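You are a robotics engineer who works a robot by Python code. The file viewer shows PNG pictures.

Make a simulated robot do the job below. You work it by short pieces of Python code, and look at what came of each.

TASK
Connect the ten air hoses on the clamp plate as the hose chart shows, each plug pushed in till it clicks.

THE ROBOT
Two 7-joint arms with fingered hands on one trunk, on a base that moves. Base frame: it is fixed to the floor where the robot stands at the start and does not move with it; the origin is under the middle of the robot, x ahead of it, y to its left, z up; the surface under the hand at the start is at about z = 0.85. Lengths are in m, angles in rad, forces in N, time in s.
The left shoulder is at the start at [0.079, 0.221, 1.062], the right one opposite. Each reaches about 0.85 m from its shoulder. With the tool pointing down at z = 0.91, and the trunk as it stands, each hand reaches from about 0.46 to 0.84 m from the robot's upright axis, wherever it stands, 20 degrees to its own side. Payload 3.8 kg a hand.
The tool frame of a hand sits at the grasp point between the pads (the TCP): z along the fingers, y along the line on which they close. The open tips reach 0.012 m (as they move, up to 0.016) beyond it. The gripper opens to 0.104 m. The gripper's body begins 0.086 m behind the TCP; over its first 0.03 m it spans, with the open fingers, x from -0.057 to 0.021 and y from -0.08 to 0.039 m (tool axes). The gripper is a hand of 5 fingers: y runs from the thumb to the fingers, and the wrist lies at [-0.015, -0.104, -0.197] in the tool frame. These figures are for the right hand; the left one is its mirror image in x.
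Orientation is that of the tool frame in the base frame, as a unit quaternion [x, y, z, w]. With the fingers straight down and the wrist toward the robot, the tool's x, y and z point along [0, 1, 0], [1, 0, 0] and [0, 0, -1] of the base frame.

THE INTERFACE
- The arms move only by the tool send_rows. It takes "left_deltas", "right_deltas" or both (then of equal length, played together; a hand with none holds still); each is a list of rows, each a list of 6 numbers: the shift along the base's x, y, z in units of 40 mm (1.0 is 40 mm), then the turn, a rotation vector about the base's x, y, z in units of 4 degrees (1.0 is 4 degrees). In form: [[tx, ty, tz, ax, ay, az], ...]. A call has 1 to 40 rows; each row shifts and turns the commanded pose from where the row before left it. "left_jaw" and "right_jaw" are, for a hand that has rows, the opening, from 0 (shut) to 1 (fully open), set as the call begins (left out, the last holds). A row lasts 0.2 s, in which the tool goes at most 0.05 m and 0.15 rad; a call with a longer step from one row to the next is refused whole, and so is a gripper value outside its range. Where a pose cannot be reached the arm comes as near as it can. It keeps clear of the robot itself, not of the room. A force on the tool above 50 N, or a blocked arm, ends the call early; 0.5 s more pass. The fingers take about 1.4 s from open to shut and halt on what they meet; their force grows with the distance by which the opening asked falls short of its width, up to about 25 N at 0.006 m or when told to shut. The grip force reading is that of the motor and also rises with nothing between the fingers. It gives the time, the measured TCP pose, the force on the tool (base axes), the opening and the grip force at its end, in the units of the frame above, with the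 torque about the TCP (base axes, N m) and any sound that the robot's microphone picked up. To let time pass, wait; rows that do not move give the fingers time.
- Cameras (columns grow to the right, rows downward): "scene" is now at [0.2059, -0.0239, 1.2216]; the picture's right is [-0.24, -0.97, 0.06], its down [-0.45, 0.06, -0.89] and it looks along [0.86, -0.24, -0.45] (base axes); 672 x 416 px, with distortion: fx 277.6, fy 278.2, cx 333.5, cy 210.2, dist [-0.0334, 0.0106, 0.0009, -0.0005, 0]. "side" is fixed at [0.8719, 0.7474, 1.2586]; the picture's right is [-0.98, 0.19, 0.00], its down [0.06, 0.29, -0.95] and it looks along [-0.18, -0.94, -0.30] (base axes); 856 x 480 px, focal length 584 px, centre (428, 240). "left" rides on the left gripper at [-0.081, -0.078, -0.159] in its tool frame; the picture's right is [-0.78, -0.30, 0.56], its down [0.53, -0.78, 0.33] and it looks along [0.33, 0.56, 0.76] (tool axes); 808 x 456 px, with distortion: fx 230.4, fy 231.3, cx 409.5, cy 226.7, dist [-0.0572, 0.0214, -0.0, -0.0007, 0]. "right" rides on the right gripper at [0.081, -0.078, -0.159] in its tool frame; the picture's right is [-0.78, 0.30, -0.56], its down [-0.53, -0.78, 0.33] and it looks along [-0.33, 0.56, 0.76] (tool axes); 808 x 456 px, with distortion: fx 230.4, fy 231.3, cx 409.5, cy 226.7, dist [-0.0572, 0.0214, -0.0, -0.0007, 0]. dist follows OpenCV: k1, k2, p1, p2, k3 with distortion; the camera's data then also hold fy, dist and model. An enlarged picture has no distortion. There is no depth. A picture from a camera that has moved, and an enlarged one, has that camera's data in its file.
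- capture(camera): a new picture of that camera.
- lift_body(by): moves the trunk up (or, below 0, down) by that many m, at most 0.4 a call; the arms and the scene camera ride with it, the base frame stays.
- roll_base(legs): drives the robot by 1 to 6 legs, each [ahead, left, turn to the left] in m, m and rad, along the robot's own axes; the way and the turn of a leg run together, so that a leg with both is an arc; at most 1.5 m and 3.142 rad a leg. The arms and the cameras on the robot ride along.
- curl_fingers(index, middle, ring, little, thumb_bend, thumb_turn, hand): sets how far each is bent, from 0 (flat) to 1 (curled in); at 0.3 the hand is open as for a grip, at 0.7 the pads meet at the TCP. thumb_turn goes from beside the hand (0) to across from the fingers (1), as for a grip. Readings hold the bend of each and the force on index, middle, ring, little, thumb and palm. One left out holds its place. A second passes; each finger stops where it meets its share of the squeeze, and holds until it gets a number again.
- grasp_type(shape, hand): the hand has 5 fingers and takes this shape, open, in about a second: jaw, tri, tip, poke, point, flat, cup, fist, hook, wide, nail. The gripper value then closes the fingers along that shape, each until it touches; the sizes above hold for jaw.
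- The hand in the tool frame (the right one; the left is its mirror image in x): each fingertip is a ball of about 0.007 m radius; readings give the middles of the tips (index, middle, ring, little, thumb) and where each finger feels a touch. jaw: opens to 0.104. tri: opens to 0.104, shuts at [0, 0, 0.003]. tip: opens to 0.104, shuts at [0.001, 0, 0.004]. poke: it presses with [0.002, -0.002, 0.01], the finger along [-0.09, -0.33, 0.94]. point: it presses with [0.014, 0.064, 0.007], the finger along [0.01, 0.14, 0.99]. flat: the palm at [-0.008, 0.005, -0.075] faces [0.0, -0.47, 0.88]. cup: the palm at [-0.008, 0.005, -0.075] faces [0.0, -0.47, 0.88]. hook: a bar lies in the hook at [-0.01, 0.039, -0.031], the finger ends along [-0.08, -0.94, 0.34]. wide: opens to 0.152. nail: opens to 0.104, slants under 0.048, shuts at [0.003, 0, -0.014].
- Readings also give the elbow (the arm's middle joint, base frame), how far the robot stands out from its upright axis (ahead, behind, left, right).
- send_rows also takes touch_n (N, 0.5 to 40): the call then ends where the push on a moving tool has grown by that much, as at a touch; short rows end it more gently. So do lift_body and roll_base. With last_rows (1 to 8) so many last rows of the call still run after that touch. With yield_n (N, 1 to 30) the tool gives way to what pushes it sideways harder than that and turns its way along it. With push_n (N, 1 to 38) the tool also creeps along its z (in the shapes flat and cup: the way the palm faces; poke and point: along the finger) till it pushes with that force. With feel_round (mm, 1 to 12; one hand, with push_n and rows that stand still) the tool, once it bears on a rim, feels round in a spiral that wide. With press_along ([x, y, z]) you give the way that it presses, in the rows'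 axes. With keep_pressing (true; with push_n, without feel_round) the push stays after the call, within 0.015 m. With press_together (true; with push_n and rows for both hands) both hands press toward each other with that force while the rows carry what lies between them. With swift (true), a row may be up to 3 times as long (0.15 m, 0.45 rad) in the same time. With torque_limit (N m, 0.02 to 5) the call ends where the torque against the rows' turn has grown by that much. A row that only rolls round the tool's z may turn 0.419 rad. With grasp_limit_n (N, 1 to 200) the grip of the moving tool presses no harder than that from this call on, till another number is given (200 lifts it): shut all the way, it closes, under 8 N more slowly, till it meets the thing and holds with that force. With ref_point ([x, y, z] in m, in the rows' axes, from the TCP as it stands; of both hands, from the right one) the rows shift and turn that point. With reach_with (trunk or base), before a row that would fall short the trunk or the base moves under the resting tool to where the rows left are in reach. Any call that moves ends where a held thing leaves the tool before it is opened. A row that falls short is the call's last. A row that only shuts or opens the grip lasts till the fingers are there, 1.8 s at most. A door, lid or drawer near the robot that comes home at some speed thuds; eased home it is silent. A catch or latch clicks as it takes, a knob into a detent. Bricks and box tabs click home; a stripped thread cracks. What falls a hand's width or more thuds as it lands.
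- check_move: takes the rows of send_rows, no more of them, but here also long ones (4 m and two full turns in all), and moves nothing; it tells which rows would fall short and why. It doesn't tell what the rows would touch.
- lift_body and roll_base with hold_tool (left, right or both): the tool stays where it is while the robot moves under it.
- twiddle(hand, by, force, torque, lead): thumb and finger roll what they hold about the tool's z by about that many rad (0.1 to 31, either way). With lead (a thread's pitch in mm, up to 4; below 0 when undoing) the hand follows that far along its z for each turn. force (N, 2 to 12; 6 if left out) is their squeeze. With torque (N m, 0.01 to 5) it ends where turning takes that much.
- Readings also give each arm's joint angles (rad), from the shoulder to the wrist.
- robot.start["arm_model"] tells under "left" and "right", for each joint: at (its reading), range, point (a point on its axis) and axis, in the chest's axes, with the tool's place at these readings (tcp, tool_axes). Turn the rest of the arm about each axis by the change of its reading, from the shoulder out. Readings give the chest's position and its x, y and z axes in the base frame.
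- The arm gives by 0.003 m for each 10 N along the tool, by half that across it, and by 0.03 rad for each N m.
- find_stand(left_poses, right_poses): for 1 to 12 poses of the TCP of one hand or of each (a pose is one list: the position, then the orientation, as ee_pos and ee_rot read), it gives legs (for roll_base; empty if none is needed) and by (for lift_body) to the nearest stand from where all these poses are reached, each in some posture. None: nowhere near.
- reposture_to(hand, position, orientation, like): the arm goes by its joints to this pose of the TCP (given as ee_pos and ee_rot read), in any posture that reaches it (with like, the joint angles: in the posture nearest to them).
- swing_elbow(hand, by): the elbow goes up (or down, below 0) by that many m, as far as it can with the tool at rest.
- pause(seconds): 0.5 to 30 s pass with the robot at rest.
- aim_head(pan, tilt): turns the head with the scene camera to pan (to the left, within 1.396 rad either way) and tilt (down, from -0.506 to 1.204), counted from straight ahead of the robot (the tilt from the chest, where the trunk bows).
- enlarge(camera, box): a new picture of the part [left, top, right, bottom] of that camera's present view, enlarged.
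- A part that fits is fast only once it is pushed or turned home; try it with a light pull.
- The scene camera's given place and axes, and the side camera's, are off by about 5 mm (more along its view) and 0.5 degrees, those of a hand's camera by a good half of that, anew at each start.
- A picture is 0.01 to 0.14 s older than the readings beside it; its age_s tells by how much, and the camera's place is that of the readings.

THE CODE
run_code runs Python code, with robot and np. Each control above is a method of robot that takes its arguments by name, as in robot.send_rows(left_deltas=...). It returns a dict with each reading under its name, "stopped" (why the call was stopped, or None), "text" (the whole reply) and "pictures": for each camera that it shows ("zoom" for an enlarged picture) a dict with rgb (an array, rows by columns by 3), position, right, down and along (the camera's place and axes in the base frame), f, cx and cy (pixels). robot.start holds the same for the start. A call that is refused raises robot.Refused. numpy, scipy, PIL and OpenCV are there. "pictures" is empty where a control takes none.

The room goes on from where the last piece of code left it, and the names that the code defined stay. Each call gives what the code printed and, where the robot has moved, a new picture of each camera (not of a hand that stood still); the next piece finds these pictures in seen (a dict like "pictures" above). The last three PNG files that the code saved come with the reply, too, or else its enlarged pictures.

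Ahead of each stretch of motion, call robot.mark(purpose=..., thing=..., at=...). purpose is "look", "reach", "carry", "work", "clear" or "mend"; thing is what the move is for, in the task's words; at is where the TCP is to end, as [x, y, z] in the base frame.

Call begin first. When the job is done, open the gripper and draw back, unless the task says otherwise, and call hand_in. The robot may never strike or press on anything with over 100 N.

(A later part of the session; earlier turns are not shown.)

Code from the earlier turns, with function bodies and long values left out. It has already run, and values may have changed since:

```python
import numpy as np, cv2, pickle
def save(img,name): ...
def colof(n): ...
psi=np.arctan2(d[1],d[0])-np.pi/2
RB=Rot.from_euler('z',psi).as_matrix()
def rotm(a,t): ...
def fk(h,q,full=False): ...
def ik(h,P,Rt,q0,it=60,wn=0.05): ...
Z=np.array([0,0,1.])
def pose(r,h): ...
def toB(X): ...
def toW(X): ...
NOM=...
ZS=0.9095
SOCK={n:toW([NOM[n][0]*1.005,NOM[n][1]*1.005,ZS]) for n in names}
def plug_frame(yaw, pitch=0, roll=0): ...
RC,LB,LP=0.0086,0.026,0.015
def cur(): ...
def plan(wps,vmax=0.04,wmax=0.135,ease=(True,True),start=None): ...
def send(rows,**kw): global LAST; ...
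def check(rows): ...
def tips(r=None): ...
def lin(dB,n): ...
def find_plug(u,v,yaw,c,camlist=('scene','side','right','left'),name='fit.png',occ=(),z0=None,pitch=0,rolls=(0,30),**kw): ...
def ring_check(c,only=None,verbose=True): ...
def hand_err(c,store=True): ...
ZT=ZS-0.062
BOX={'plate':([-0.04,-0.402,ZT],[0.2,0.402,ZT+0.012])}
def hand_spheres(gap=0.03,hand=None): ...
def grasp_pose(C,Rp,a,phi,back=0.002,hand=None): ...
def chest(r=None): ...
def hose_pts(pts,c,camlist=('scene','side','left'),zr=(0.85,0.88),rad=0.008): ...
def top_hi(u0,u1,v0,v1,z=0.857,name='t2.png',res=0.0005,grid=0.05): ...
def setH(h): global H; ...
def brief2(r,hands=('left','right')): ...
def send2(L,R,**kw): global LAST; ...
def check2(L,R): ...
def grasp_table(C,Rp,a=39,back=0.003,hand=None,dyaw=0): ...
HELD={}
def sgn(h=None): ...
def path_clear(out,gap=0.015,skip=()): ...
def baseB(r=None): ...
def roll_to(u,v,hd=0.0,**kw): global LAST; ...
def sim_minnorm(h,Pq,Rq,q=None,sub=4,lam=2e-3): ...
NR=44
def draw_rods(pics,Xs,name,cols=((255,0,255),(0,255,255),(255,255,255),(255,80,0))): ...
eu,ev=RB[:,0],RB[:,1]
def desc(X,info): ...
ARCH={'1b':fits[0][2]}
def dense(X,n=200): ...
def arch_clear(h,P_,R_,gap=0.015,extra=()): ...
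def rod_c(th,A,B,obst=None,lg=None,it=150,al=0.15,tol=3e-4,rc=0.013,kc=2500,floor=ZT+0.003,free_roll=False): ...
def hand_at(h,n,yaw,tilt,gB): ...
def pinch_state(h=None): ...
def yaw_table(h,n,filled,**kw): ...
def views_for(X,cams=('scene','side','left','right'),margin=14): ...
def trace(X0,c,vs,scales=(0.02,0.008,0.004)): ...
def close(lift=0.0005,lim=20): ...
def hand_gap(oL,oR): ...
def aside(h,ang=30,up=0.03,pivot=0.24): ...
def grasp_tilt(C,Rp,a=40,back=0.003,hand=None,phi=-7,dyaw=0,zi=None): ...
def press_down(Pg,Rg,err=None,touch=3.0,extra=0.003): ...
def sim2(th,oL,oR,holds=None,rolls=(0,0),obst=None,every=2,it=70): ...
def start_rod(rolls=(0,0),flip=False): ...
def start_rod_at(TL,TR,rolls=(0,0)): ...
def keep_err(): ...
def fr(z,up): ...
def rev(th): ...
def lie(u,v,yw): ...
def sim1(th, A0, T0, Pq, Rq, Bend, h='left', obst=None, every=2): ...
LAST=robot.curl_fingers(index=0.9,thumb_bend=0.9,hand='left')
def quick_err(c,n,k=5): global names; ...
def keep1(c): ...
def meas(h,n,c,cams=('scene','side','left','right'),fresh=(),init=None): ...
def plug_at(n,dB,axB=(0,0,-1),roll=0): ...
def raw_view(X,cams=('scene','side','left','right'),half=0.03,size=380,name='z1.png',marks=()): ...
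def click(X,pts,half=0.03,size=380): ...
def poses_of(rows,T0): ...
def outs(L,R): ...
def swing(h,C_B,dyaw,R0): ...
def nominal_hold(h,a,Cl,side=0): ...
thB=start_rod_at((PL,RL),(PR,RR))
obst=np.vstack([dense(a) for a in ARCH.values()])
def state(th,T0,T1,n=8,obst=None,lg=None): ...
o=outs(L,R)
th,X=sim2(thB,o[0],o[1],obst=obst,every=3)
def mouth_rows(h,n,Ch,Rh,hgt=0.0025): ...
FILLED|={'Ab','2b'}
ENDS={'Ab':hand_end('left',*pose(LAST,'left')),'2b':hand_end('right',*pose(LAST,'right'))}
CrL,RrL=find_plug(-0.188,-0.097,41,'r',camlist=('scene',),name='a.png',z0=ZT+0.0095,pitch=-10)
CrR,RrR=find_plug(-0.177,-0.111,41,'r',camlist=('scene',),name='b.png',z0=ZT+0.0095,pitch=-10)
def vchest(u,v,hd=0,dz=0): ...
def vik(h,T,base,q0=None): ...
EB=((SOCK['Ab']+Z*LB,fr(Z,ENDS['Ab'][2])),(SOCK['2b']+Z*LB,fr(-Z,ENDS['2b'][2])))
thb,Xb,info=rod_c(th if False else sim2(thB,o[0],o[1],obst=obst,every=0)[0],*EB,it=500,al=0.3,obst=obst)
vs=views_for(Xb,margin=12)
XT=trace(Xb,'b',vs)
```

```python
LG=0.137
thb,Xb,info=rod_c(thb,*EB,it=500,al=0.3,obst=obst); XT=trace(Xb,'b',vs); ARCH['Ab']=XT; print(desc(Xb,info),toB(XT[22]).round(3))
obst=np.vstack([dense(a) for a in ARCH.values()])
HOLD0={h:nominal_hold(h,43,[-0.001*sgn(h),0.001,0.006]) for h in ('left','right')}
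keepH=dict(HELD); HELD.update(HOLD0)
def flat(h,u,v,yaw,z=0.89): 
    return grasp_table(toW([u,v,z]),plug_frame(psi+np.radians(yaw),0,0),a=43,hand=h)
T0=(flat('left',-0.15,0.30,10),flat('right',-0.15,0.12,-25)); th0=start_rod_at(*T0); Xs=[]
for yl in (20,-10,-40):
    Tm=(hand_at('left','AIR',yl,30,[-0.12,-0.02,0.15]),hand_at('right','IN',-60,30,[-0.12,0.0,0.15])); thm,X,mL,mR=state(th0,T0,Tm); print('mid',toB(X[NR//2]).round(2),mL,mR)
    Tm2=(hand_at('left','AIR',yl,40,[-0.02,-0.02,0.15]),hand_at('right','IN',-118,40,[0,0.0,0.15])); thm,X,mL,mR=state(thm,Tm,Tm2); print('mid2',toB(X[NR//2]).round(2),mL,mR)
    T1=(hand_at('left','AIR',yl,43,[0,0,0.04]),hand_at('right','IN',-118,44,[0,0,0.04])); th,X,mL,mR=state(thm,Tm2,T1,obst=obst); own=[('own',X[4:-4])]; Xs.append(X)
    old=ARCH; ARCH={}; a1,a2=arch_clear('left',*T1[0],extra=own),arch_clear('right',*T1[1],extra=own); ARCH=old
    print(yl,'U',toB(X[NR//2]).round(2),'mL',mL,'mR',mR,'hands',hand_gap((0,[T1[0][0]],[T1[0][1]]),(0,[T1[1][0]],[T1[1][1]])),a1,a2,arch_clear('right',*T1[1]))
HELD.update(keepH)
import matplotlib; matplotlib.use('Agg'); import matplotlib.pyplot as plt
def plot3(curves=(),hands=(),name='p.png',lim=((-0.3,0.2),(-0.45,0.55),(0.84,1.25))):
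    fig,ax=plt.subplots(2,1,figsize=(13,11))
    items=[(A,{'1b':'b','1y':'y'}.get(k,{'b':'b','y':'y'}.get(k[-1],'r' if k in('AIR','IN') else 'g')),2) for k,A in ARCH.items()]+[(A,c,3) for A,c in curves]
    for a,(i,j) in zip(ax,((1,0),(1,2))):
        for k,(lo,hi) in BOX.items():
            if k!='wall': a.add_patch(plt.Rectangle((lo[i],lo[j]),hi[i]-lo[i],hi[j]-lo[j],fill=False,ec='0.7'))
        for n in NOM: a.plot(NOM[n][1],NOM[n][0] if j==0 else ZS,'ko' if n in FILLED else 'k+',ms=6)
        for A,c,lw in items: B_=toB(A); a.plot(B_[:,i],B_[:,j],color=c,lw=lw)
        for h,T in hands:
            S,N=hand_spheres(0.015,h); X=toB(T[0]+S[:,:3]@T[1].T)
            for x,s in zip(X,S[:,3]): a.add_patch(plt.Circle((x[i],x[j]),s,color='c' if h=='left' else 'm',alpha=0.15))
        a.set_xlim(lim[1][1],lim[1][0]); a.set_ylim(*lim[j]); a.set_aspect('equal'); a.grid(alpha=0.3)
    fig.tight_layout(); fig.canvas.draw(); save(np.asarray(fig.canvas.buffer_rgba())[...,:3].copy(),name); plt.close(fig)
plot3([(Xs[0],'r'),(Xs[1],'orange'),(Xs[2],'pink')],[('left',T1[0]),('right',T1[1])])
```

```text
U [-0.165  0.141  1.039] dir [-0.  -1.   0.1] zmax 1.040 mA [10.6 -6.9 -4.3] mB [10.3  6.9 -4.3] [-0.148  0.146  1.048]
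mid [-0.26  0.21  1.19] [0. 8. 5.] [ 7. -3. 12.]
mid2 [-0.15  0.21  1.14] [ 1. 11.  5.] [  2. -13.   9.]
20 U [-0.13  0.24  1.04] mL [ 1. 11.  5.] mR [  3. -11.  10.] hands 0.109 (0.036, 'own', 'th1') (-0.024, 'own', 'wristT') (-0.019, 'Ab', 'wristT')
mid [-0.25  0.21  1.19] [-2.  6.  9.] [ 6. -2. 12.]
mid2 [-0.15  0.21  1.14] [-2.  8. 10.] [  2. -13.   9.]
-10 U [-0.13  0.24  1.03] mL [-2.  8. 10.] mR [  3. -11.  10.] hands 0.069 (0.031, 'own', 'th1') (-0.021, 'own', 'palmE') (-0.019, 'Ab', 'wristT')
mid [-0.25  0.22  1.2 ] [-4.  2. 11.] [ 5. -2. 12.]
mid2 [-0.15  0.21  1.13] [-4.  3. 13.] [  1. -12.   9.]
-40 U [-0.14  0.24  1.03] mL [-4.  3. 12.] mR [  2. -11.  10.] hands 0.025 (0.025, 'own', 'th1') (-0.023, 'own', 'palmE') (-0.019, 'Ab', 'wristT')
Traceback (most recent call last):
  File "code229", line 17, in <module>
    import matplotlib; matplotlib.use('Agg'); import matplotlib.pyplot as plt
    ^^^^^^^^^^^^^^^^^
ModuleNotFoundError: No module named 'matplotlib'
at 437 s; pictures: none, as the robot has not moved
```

```python
def plot3(curves=(),hands=(),name='p.png',lim=((-0.42,0.2),(-0.45,0.55),(0.84,1.25)),k=1100):
    ims=[]
    for j in (0,2):
        W_=int((lim[1][1]-lim[1][0])*k); H_=int((lim[j][1]-lim[j][0])*k); im=np.full((H_,W_,3),255,np.uint8)
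        px=lambda b:(int((lim[1][1]-b[1])*k),int((lim[j][1]-b[j])*k))
        for nm,(lo,hi) in BOX.items():
            if nm!='wall': cv2.rectangle(im,px(lo),px(hi),(190,190,190),1)
        ov=im.copy()
        for h,T in hands:
            S,N=hand_spheres(0.015,h); X=toB(T[0]+S[:,:3]@T[1].T)
            for x,s in zip(X,S[:,3]): cv2.circle(ov,px(x),int(s*k),(0,200,200) if h=='left' else (220,0,220),-1)
        im=cv2.addWeighted(im,0.6,ov,0.4,0)
        for n in NOM: cv2.circle(im,px([NOM[n][0],NOM[n][1],ZS]),7,(0,0,0),-1 if n in FILLED else 1)
        COL={'b':(30,60,220),'y':(220,180,0),'r':(220,20,20),'g':(0,150,40),'k':(0,0,0),'o':(255,120,0),'m':(200,0,200)}
        for A,c,lw in [(A,colof(kk),2) for kk,A in ARCH.items()]+[(A,c,4) for A,c in curves]:
            cv2.polylines(im,[np.array([px(b) for b in toB(A)],np.int32)],False,COL[c],lw,cv2.LINE_AA)
        for v in np.arange(-0.4,0.55,0.1): cv2.putText(im,'%.1f'%v,(px([0,v,0])[0]-12,H_-4),0,0.4,(0,0,0),1)
        for w in np.arange(np.ceil(lim[j][0]*10)/10,lim[j][1],0.1): cv2.putText(im,'%.1f'%w,(2,px([w,0,w])[1]+4),0,0.4,(0,0,0),1)
        ims.append(im)
    save(np.vstack(ims),name)
PL,RL=pose(LAST,'left'); PR,RR=pose(LAST,'right')
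RLp=flat('left',0,0,28)[1]
wL=[(PL-RL[:,2]*0.03+RB@[-0.002,0,0.004],RL),(toW([-0.10,0.315,1.0]),None),(toW([-0.235,0.25,1.0]),RLp)]
wR=[(PR-RR[:,2]*0.03+RB@[-0.002,0,0.004],RR),(toW([-0.09,-0.02,0.975]),RR),(toW([-0.19,-0.08,1.05]),hand_at('right','2b',0,42,[0,0,0])[1])]
setH('left'); L=[[0]*6]*2+plan(wL)[0]; setH('right'); R=[[0]*6]*2+plan(wR,vmax=0.03)[0]; o=outs(L,R)
check2(L,R); path_clear([(0,oo[1][3:],oo[2][3:]) for oo in o],0.026,skip=('Ab','2b')); print(hand_gap(*o))
for h,oo in zip(('left','right'),o): print(h,sim_minnorm(h,oo[1],oo[2])[[5,10,15,-1]].round(2),[arch_clear(h,a,b,0.026)[:2] for a,b in zip(oo[1],oo[2])][2::3])
plot3(hands=[('left',(o[0][1][i],o[0][2][i])) for i in (8,14,-1)]+[('right',(o[1][1][i],o[1][2][i])) for i in (6,-1)])
```

```text
21 rows: ['every row is in reach']
left [(0.0361, 'A', 'idxT')]
right [(0.0341, 'valves', 'lit2')]
0.202
left [[ 0.79  0.49 -0.58  1.76  0.36 -1.18  1.23]
 [ 0.84  0.75 -0.68  2.04  0.49 -1.22  0.77]
 [ 0.92  0.86 -0.87  2.29  0.46 -1.28  0.36]
 [ 1.04  0.77 -1.11  2.46  0.35 -1.47  0.04]] [(0.011, 'Ab'), (0.036, 'Ab'), (0.071, 'Ab'), (0.101, 'Ab'), (0.083, 'Ab'), (0.082, 'Ab'), (0.093, 'Ab')]
right [[ 0.51  0.31 -0.    1.83  0.57 -1.28  0.87]
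 [ 0.43  0.52  0.26  2.    1.09 -1.56  0.57]
 [ 0.46  0.56  0.31  1.99  1.19 -1.64  0.51]
 [ 0.46  0.56  0.31  1.99  1.19 -1.64  0.51]] [(0.01, 'Ab'), (0.012, '1y'), (0.047, '1y'), (0.09, '1y'), (0.097, '1y'), (0.097, '1y'), (0.097, '1y')]
at 437 s; pictures: scene, side, p.png
```

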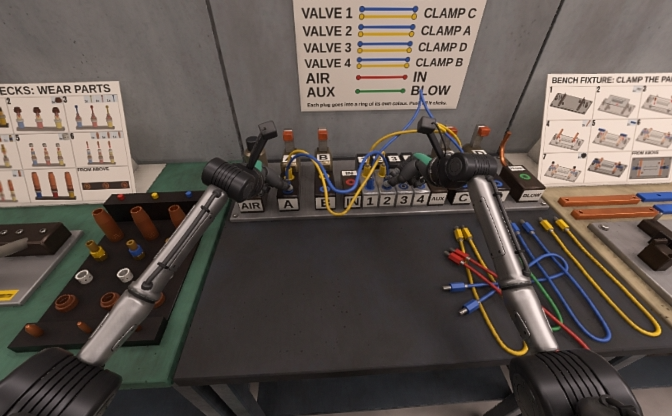

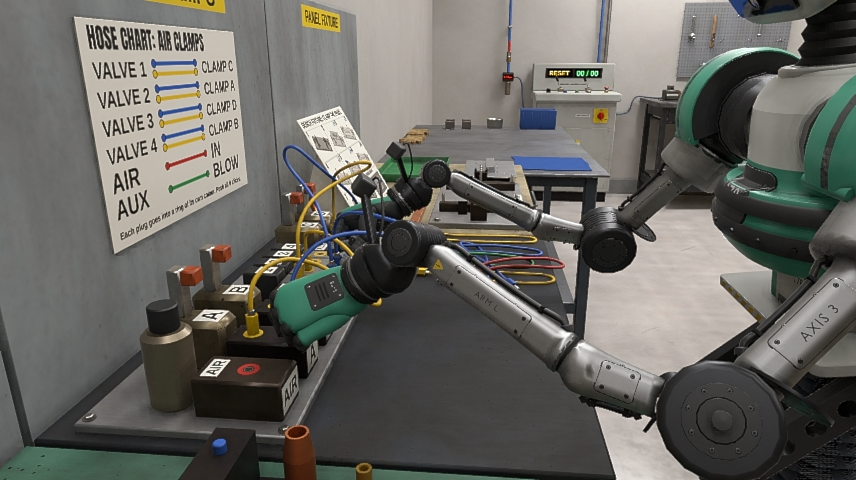

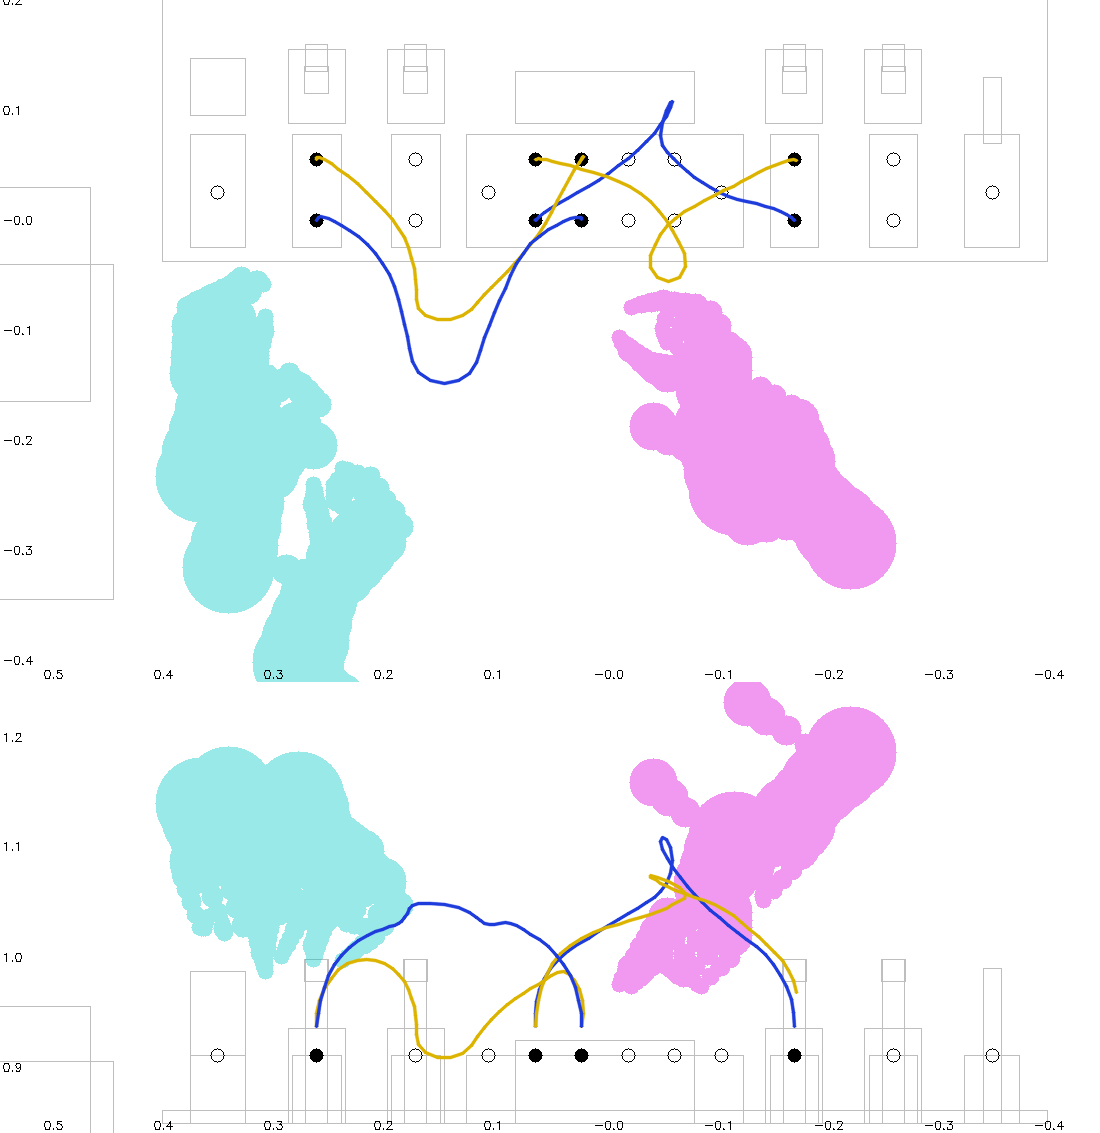

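```python
wL=[(PL-RL[:,2]*0.03+RB@[-0.002,0,0.004],RL),(toW([-0.10,0.315,0.985]),None),(toW([-0.225,0.265,0.94]),RLp)]
setH('left'); L=[[0]*6]*2+plan(wL)[0]; o=outs(L,R); ok=check2(L,R); path_clear([(0,oo[1][3:],oo[2][3:]) for oo in o],0.026,skip=('Ab','2b'))
print(sim_minnorm('left',o[0][1],o[0][2])[-1].round(2))
ac=min(arch_clear(h,oo[1][-1]-ev*s,oo[2][-1],0.026) for s in np.linspace(0,0.19,10) for h,oo in zip(('left','right'),o)); print(ac)
if ok and ac[0]>0.025:
    robot.mark(purpose='clear',thing='blue plugs in valve 2 and clamp A',at=[float(x) for x in wL[-1][0]])
    send2(L,R,left_jaw=0.24,right_jaw=0.24)
    robot.mark(purpose='reach',thing='red hose',at=[float(x) for x in toW([-0.21,-0.115,0.87])])
    roll_to(-0.68,0.0); brief2(LAST)
```

```text
21 rows: ['every row is in reach']
left [(0.0355, 'A', 'idxT')]
right [(0.0341, 'valves', 'lit2')]
[ 0.89  0.85 -1.15  2.4   0.19 -1.29  0.05]
(0.07, 'Ab', 'lit2')
t 443.4 stop: None []
   L [-0.2252  0.266   0.9408] F [ 0.  -0.1 -0.1] gap 0.0259 ff [0.0, 0.1, 0.1, 0.1, 0.0, 0.1] q [ 0.87  0.84 -1.14  2.4   0.19 -1.3   0.04] elb [-0.48  0.61  1.03]
   R [-0.1899 -0.0796  1.052 ] F [-0.6 -0.5 -0.5] gap 0.025 ff [0.0, 0.1, 0.0, 0.0, 0.0, 0.0] q [ 0.46  0.56  0.31  1.98  1.2  -1.63  0.5 ] elb [-0.52 -0.2   0.96]
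base [-0.679   0.0008  0.4879] None 445.5 []
t 445.5 stop: None []
   L [-0.2275  0.0825  0.9421] F [ 0.8 -0.1  0.3] gap 0.0259 ff [0.1, 0.1, 0.0, 0.0, 0.0, 0.0] q [ 0.87  0.84 -1.14  2.4   0.19 -1.3   0.04] elb [-0.48  0.42  1.03]
   R [-0.1874 -0.2631  1.0511] F [ 0.2  0.1 -0.9] gap 0.025 ff [0.0, 0.0, 0.0, 0.1, 0.0, 0.0] q [ 0.46  0.56  0.31  1.98  1.2  -1.63  0.5 ] elb [-0.53 -0.38  0.96]
at 446 s; pictures: scene, right, left, side
```

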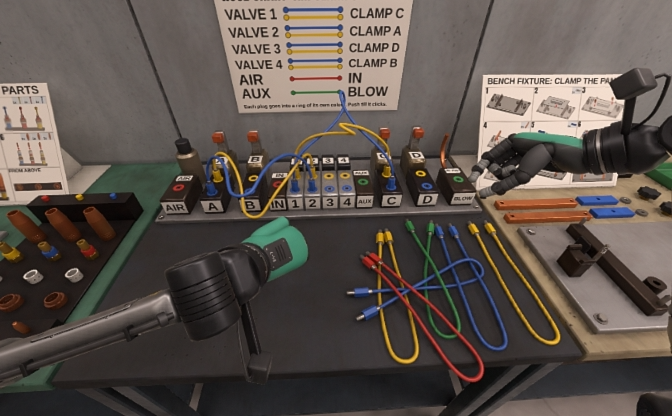

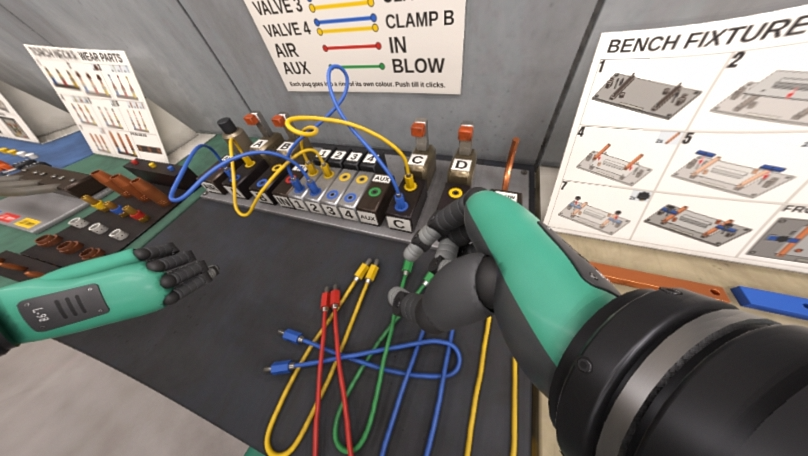

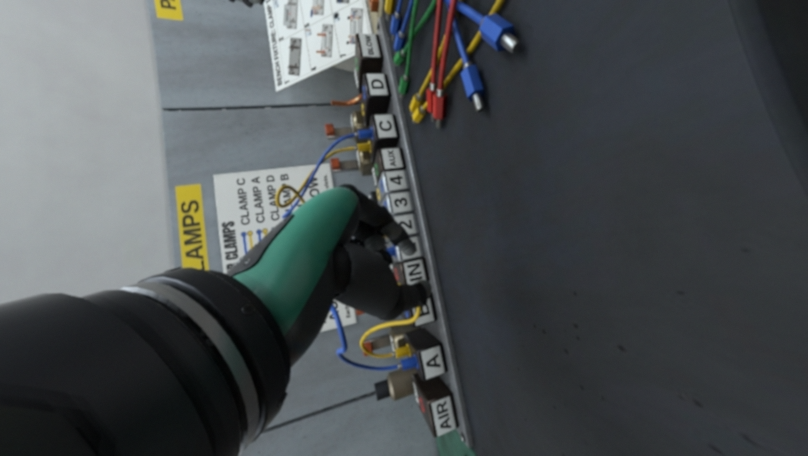

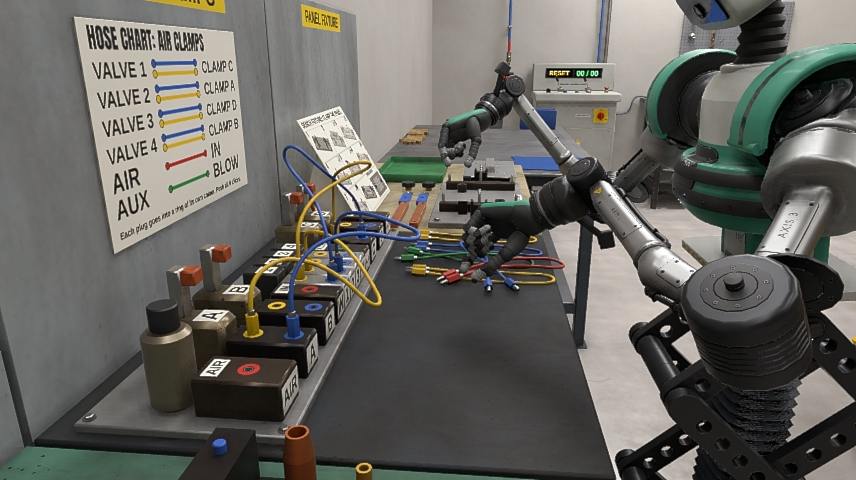

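```python
_=ring_check('scene'); _=ring_check('right'); print(hand_err('right'),hand_err('left'))
top_hi(-0.42,-0.03,-0.44,0.0,name='t2.png',res=0.0005,z=0.86)
CrL,RrL=find_plug(-0.187,-0.096,31,'r',name='a.png',z0=ZT+0.0085,pitch=-10)
CrR,RrR=find_plug(-0.179,-0.111,34,'r',name='b.png',z0=ZT+0.011,pitch=-10)
```

```text
scene AIR(-0.1,0.0) 3b(-0.1,-0.0) 3y(-0.1,-0.1) 4b(-0.0,-0.1) 4y(-0.0,-0.0) AUX(-0.0,0.2) Db(0.0,-0.0) Dy(0.0,0.1) BLOW(-0.0,0.2)
right 3b(-1.6,1.2) 3y(-1.5,1.0) 4b(-1.4,1.2) 4y(-1.5,1.0) AUX(-1.4,1.2) Dy(-1.1,1.1)
(array([ 0.0001, -0.0004,  0.0004,  0.0015,  0.0024,  0.0001]), 6, np.float64(0.32095741957866936)) (array([-0.    ,  0.0003, -0.0005, -0.0038,  0.0004,  0.0019]), 2, np.float64(0.4655011483383536))
plug [-0.1885 -0.0946  0.8585] yaw 30.4 pitch -10.7 roll -0.7 [70, 71, 61, 86] [-0.2  0.2  0.3 -0.1 -0.   0.4 -0.4  0.1] 0.53
plug [-0.1805 -0.109   0.8604] yaw 32.4 pitch -11.8 roll -10.7 [53, 50, 78, 52] [ 0.1 -0.   0.1  0.1 -0.   0.3 -0.2  0.2] 0.58
at 446 s; pictures: t2.png, a.png, b.png
```

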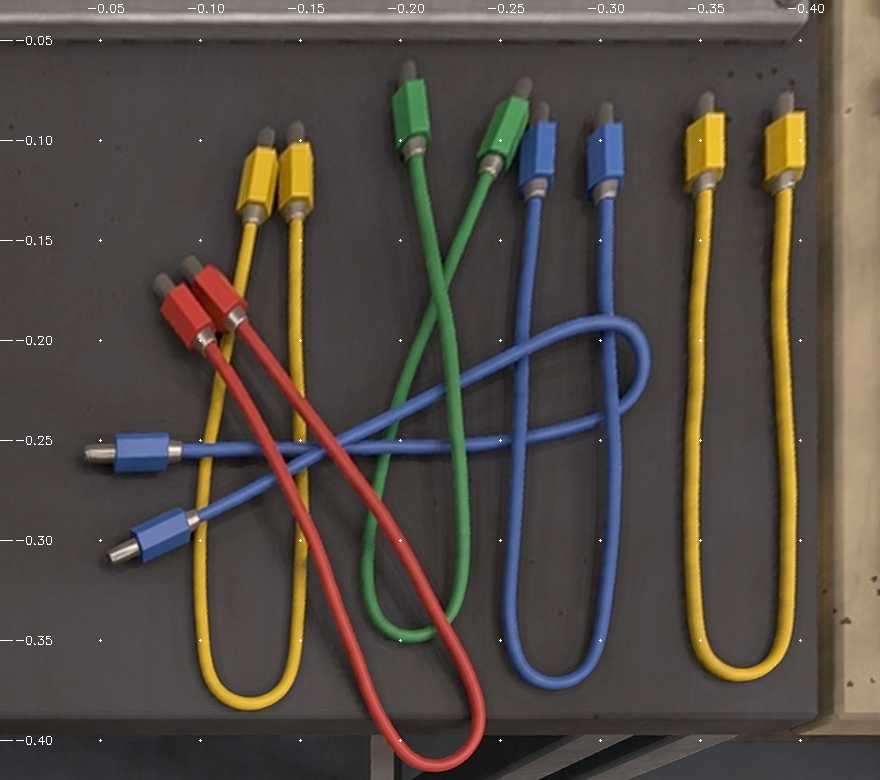

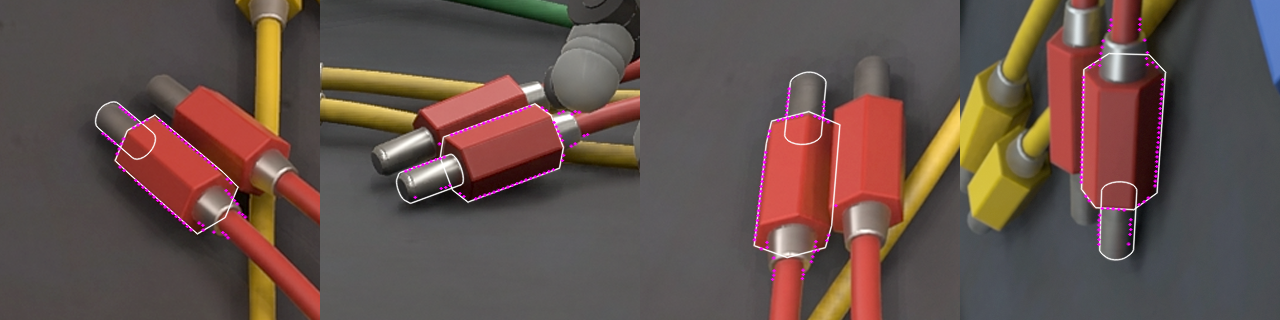

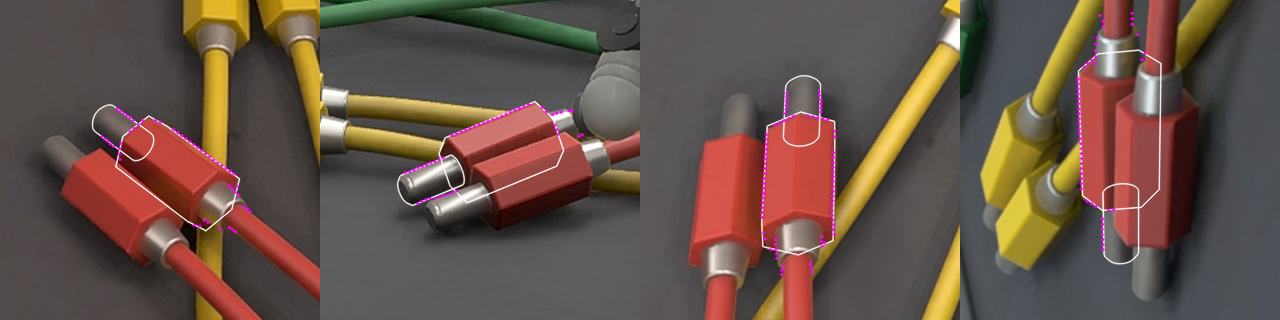

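```python
print('left leg'); LL=hose_pts([(-0.215,-0.110),(-0.23,-0.119),(-0.245,-0.128),(-0.26,-0.135)],'r',camlist=('scene','side','left','right'),zr=(0.855,0.885))
print('right leg'); RRg=hose_pts([(-0.205,-0.126),(-0.22,-0.136),(-0.235,-0.146),(-0.25,-0.157)],'r',camlist=('scene','side','left','right'),zr=(0.855,0.885))
print('blue'); BB=hose_pts([(-0.255,-0.11),(-0.255,-0.135),(-0.275,-0.125)],'b',camlist=('scene','side','left','right'),zr=(0.85,0.875))
for yw in (-30,-50,-70):
    q,err,mg,el=vik('left',flat('left',-0.18,-0.10,yw,0.858),(-0.679,0)); print(yw,q.round(2),round(err,3),round(mg,2),el.round(2))
for yw in (60,90,110,125):
    q,err,mg,el=vik('left',flat('left',-0.18,0.25,yw,0.858),(-0.679,0)); print(yw,q.round(2),round(err,3),round(mg,2),el.round(2))
```

```text
left leg
[-0.217 -0.11   0.865] 3.0
[-0.2225 -0.1145  0.8655] 2.9
[-0.2375 -0.1215  0.8775] 1.3
[-0.268  -0.1365  0.868 ] 0.7
right leg
[-0.1975 -0.1185  0.8565] 1.8
[-0.224  -0.137   0.8685] 3.0
[-0.235  -0.146   0.8685] 2.9
[-0.2425 -0.1505  0.87  ] 2.5
blue
[-0.254  -0.1025  0.8585] 2.9
[-0.251 -0.128  0.854] 0.3
[-0.2765 -0.1245  0.86  ] 2.9
-30 [ 1.03  0.53 -1.29  1.71  1.35 -0.61 -1.46] 0.0 0.81 [-0.42  0.34  1.02]
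-50 [ 0.93  0.4  -1.04  1.47  1.68 -1.02 -2.09] 0.0 0.8 [-0.42  0.31  1.  ]
-70 [ 1.04  0.24 -1.01  1.12  1.83 -1.38 -2.47] 0.0 0.53 [-0.39  0.26  1.02]
60 [ 0.56  0.96 -0.92  2.17 -0.05 -1.31  0.31] 0.0 0.35 [-0.54  0.44  1.02]
90 [ 0.53  0.5  -0.75  1.92 -0.35 -1.76  0.31] 0.0 0.25 [-0.51  0.34  0.94]
110 [ 0.55  0.22 -0.6   1.67 -0.61 -1.91  0.33] 0.0 0.1 [-0.49  0.27  0.93]
125 [ 0.59 -0.01 -0.4   1.45 -0.88 -1.94  0.35] 0.0 0.07 [-0.48  0.2   0.93]
at 446 s; pictures: 3146_zoom.png, 3148_zoom.png, 3150_zoom.png
```

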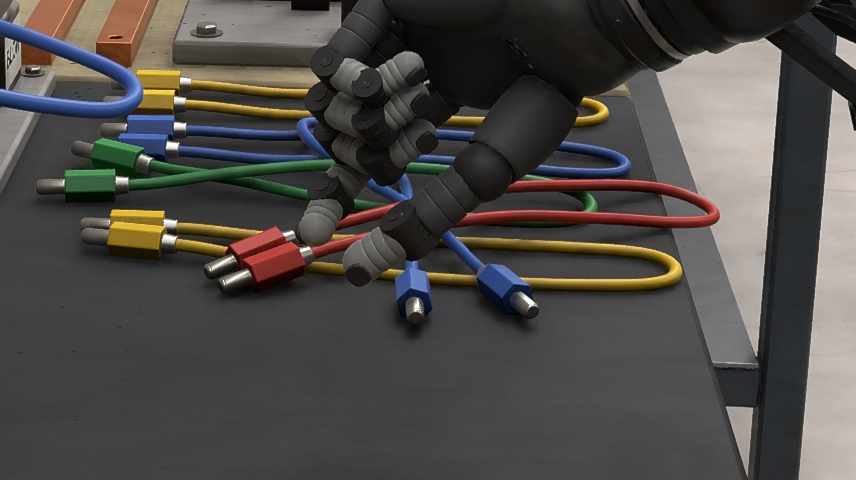

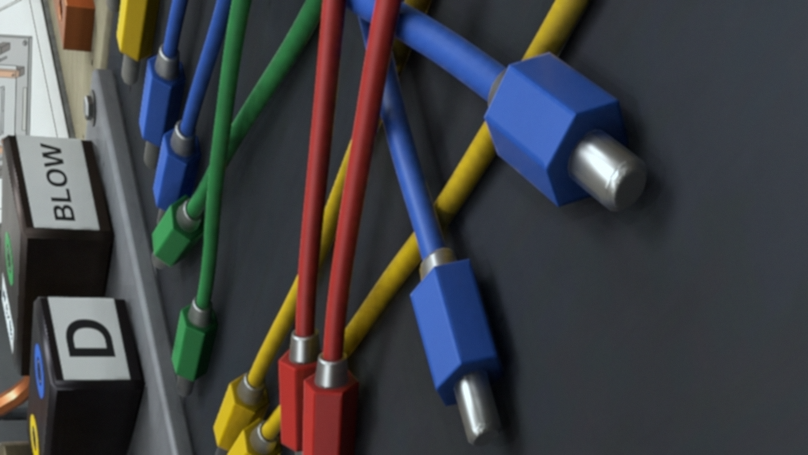

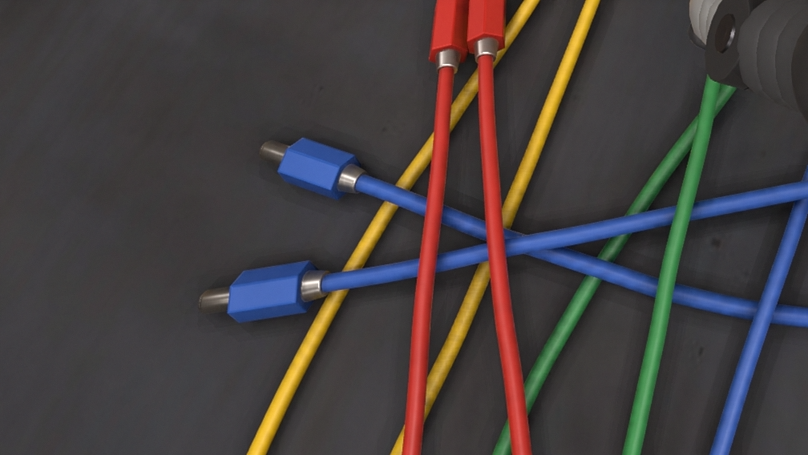

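```python
setH('left'); Ph=toW([-0.232,-0.120,0.8668]); Rl0=plug_frame(psi+np.radians(30),0,0)
_,Rg=grasp_pose(Ph,Rl0,55,0,0,'left'); gapj=0.15
# index centre 9.5 mm from the leg: hand centre shifted toward the thumb
Pg=Ph-Rg@np.array([0,gapj*0.104/2+0.007-0.0098,0.0005])
P_,R_=cur(); rows,Pq,Rq=plan([(toW([-0.235,-0.06,0.925]),None),(Pg+Z*0.04,Rg),(Pg+Z*0.016,Rg)],vmax=0.035); c=check(rows)
print(sim_minnorm('left',Pq,Rq)[-1].round(2),min(arch_clear('left',a,b) for a,b in zip(Pq,Rq)),hand_gap((0,Pq,Rq),(0,[pose(LAST,'right')[0]],[pose(LAST,'right')[1]])))
if 'every row' in c['text']:
    robot.mark(purpose='reach',thing='red hose',at=[float(x) for x in Pg])
    send(rows,jaw=gapj); err=cur()[0]-(Pg+Z*0.016); print('err',err@RB,toB(tips()),LAST['left_finger_gap'])
    keep_err(); T=tips(); raw_view(Ph,marks=[Ph,T[0]-Z*0.016,T[1]-Z*0.016,T[0],T[1]],half=0.04)
```

```text
9 rows: every row is in reach
left fingertips at the last pose, as now bent (base frame): [[0.591, -0.282, 0.88], [0.563, -0.264, 0.927], [0.571, -0.258, 0.942], [0.576, -0.256, 0.954], [0.581, -0.242, 0.88]]
[ 0.9   0.16 -1.29  1.88  0.1  -1.42  0.17] (0.101, 'Ab', 'lit2') 0.107
t 447.8 stop: None | tcpB [-0.2329 -0.1142  0.8834] F [-0.6  0.5  0.8] gap 0.0153 ff [0.0, 0.0, 0.0, 0.0, 0.0, 0.1] q [ 0.9   0.16 -1.29  1.87  0.09 -1.42  0.16] []
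err [0.0018 0.0016 0.0002] [[-0.2236 -0.1262  0.8806]
 [-0.2387 -0.0993  0.8806]] 0.0153
at 448 s; pictures: scene, left, side, z1.png
```

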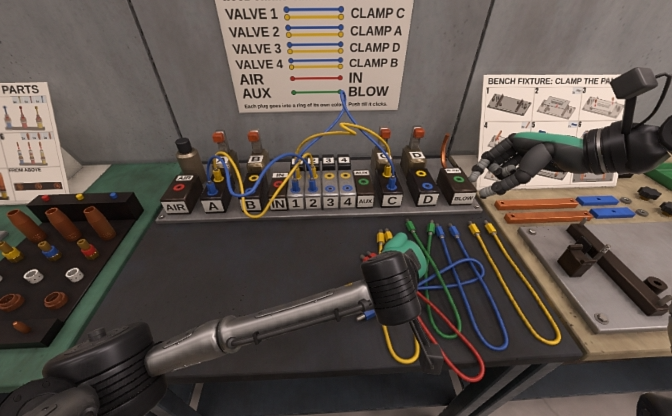

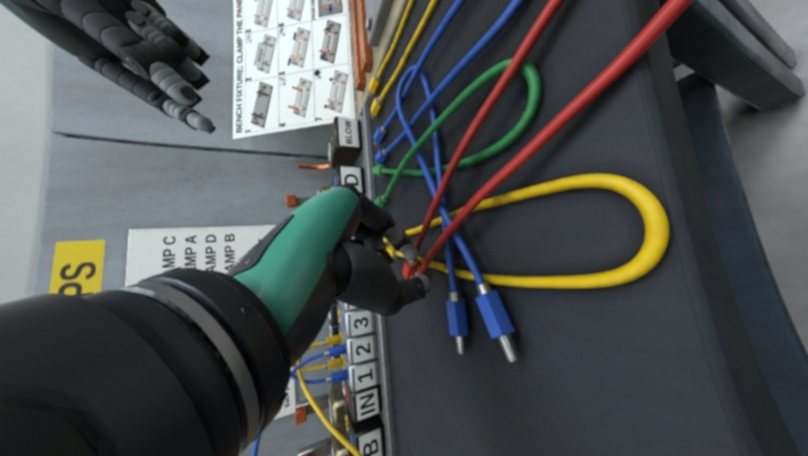

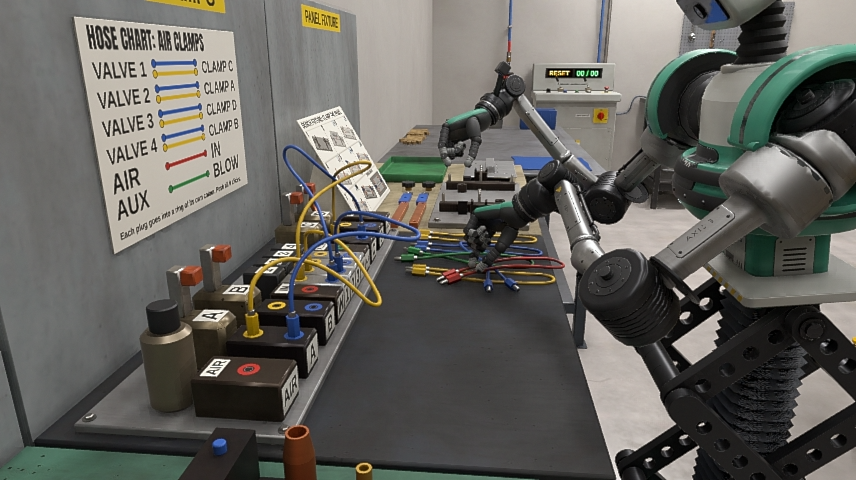

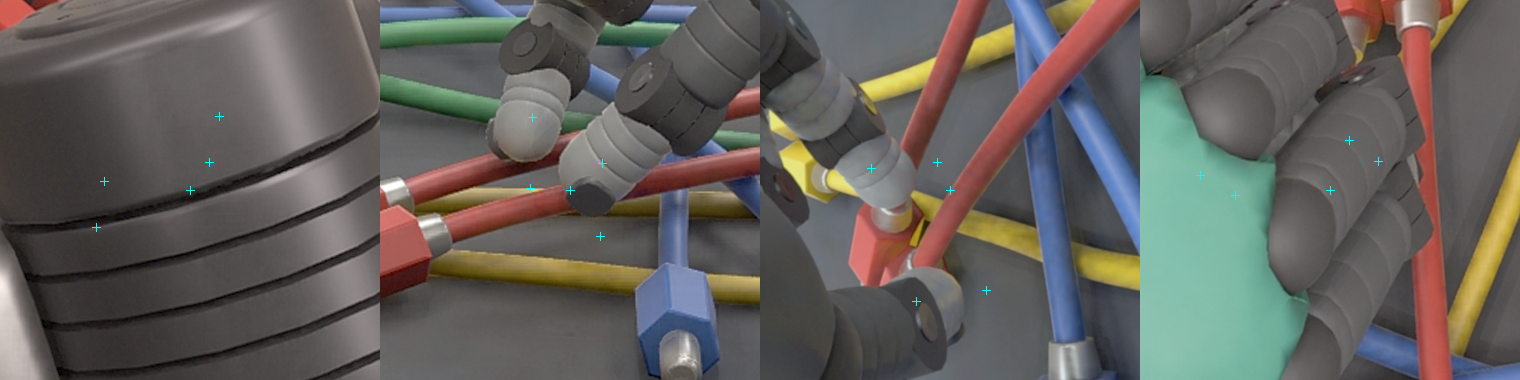

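```python
setH('left'); send(lin([-0.0006,-0.0006,-0.016],4)+[[0]*6],touch_n=3)
send([[0]*6]*5,jaw=0.0,grasp_limit_n=9); pinch_state(); print(LAST['left_touch'])
keep_err(); raw_view(Ph,marks=[Ph],half=0.04,cams=('side','left','right'))
```

```text
t 449.1 stop: None | tcpB [-0.2342 -0.1143  0.8669] F [ 0.5 -0.3  0. ] gap 0.0153 ff [0.0, 0.1, 0.0, 0.0, 0.0, 0.0] q [ 0.88  0.16 -1.3   1.85  0.08 -1.39  0.17] []
t 451.1 stop: None | tcpB [-0.2345 -0.1146  0.867 ] F [-0.2 -0.3  1.2] gap 0.0 ff [0.0, 0.0, 0.0, 0.0, 0.0, 0.0] q [ 0.88  0.16 -1.3   1.85  0.08 -1.4   0.17] []
   left pinch: tips dx -0.0012 dy 0.0157 dz 0.0002 force 0.0 0.0
Traceback (most recent call last):
  File "code235", line 3, in <module>
    send([[0]*6]*5,jaw=0.0,grasp_limit_n=9); pinch_state(); print(LAST['left_touch'])
                                                                  ~~~~^^^^^^^^^^^^^^
KeyError: 'left_touch'
at 451 s; pictures: scene, left, side
```

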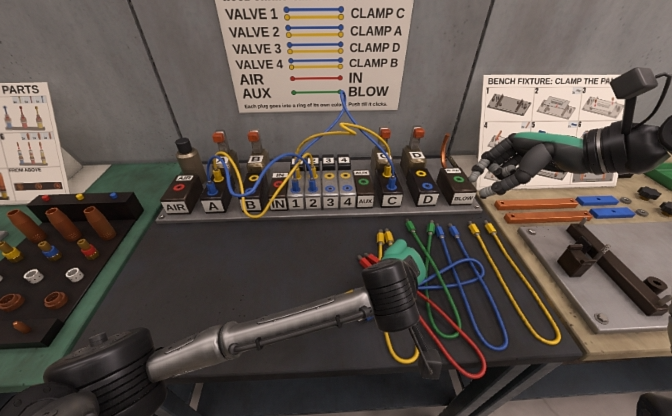

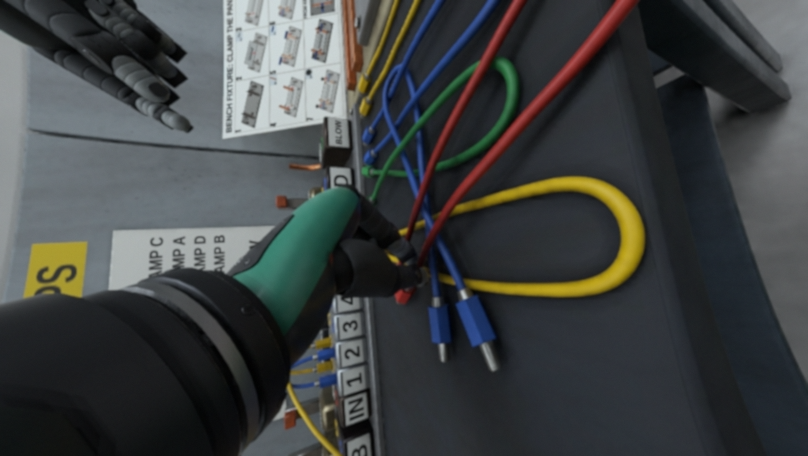

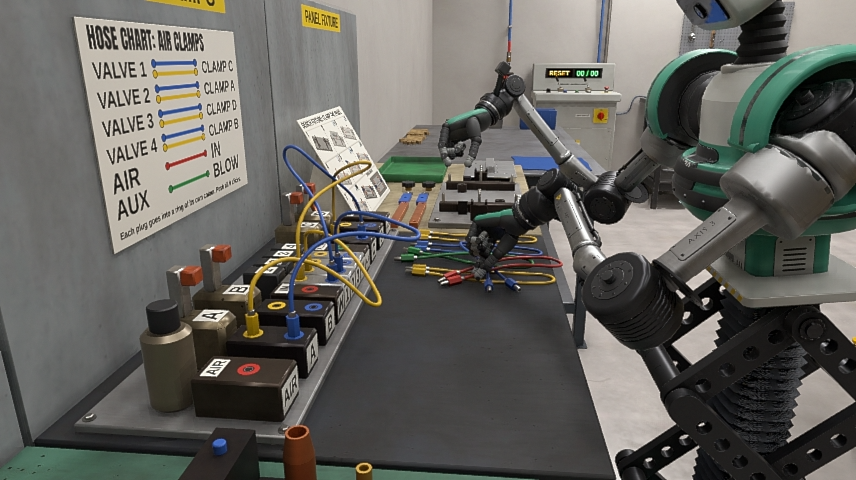

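```python
keep_err(); raw_view(Ph,marks=[Ph],half=0.04,cams=('side','left','right'),size=500)
```

```text
at 452 s; pictures: z1.png
```

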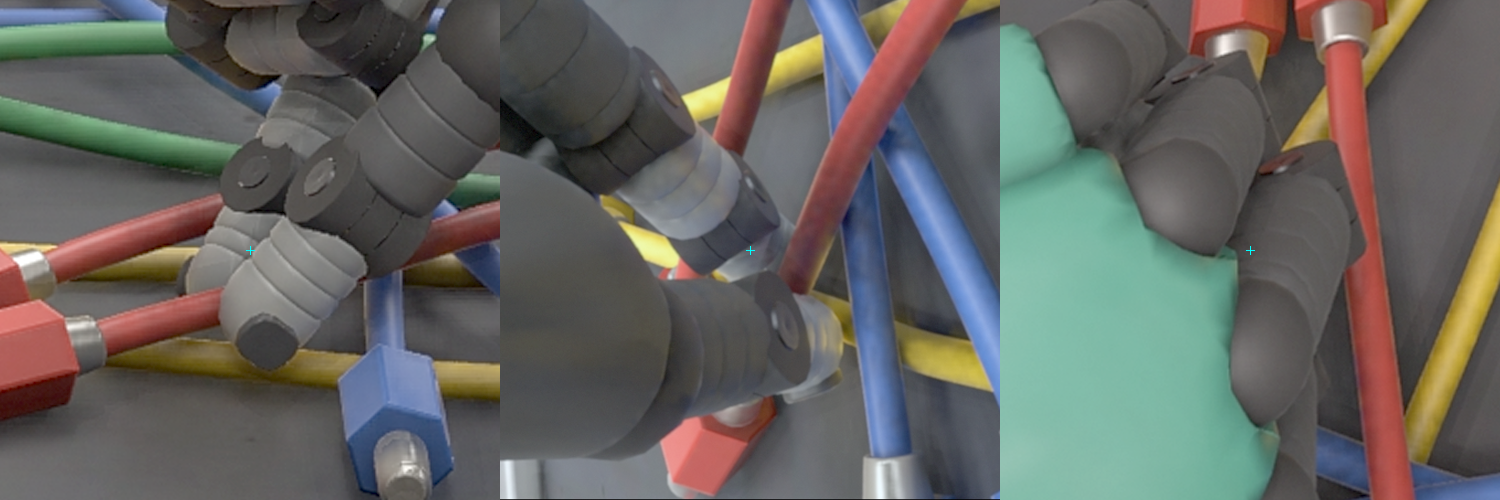

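```python
setH('left'); send([[0]*6]*3,jaw=0.0,grasp_limit_n=22); pinch_state(); print(LAST.get('left_touch'),LAST['left_bend'],LAST['left_grip_force'],LAST['left_fingertips'])
keep_err(); raw_view(Ph,marks=[Ph],half=0.04,cams=('side','left'),size=500)
```

```text
t 452.6 stop: None | tcpB [-0.2344 -0.1142  0.8668] F [-0.7  0.4  1.7] gap 0.0 ff [0.0, 0.0, 0.1, 0.0, 0.1, 0.0] q [ 0.88  0.16 -1.3   1.85  0.08 -1.4   0.17] []
   left pinch: tips dx -0.0011 dy 0.0136 dz -0.0008 force 0.0 0.1
None [0.66, 1.0, 1.0, 1.0, 0.7, 1.0] 21.8 [[-0.001, 0.006, 0.0051], [0.0074, -0.0025, -0.0593], [0.0256, -0.005, -0.0657], [0.0368, -0.0056, -0.0716], [0.0001, -0.0076, 0.0059]]
at 453 s; pictures: scene, side, z1.png
```

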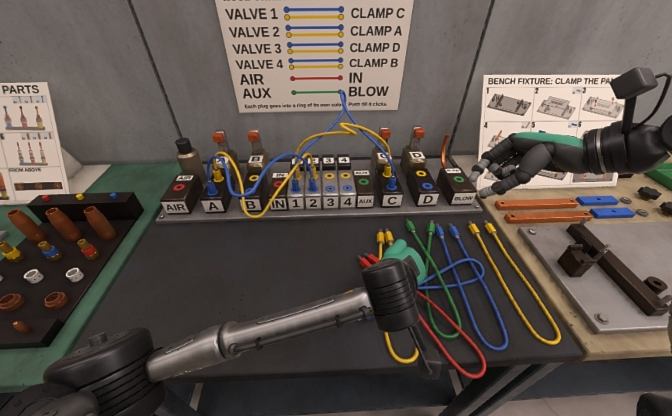

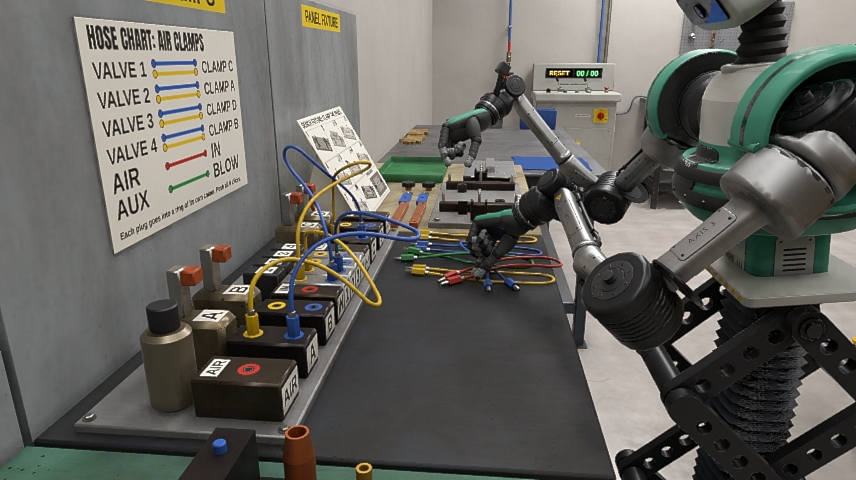

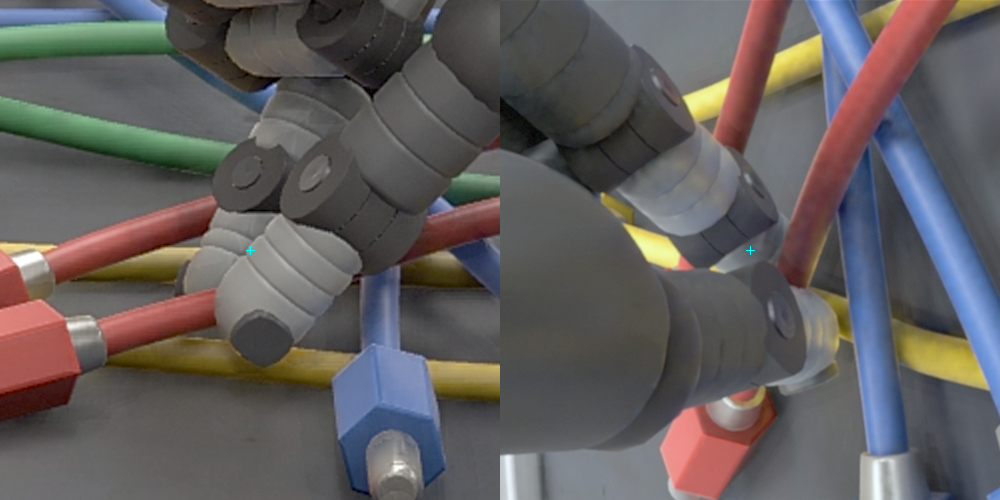

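```python
setH('left'); P_,R_=cur(); Pend=toW([-0.215,0.185,0.868])
robot.mark(purpose='carry',thing='left end of the red hose, out of the pile',at=[float(x) for x in Pend])
rows,Pq,Rq=plan([(P_+RB@[-0.002,0.008,0.025],R_),(P_+RB@[-0.006,0.035,0.045],R_)],vmax=0.02)
send(rows); keep_err(); raw_view(cur()[0],half=0.07,cams=('scene','side','left','right'))
```

```text
t 454.1 stop: None | tcpB [-0.2401 -0.08    0.9119] F [-0.4  0.3 -0.7] gap 0.0 ff [0.0, 0.0, 0.0, 0.1, 0.0, 0.1] q [ 0.92  0.26 -1.23  2.03  0.17 -1.49  0.13] []
at 454 s; pictures: scene, left, side, z1.png
```

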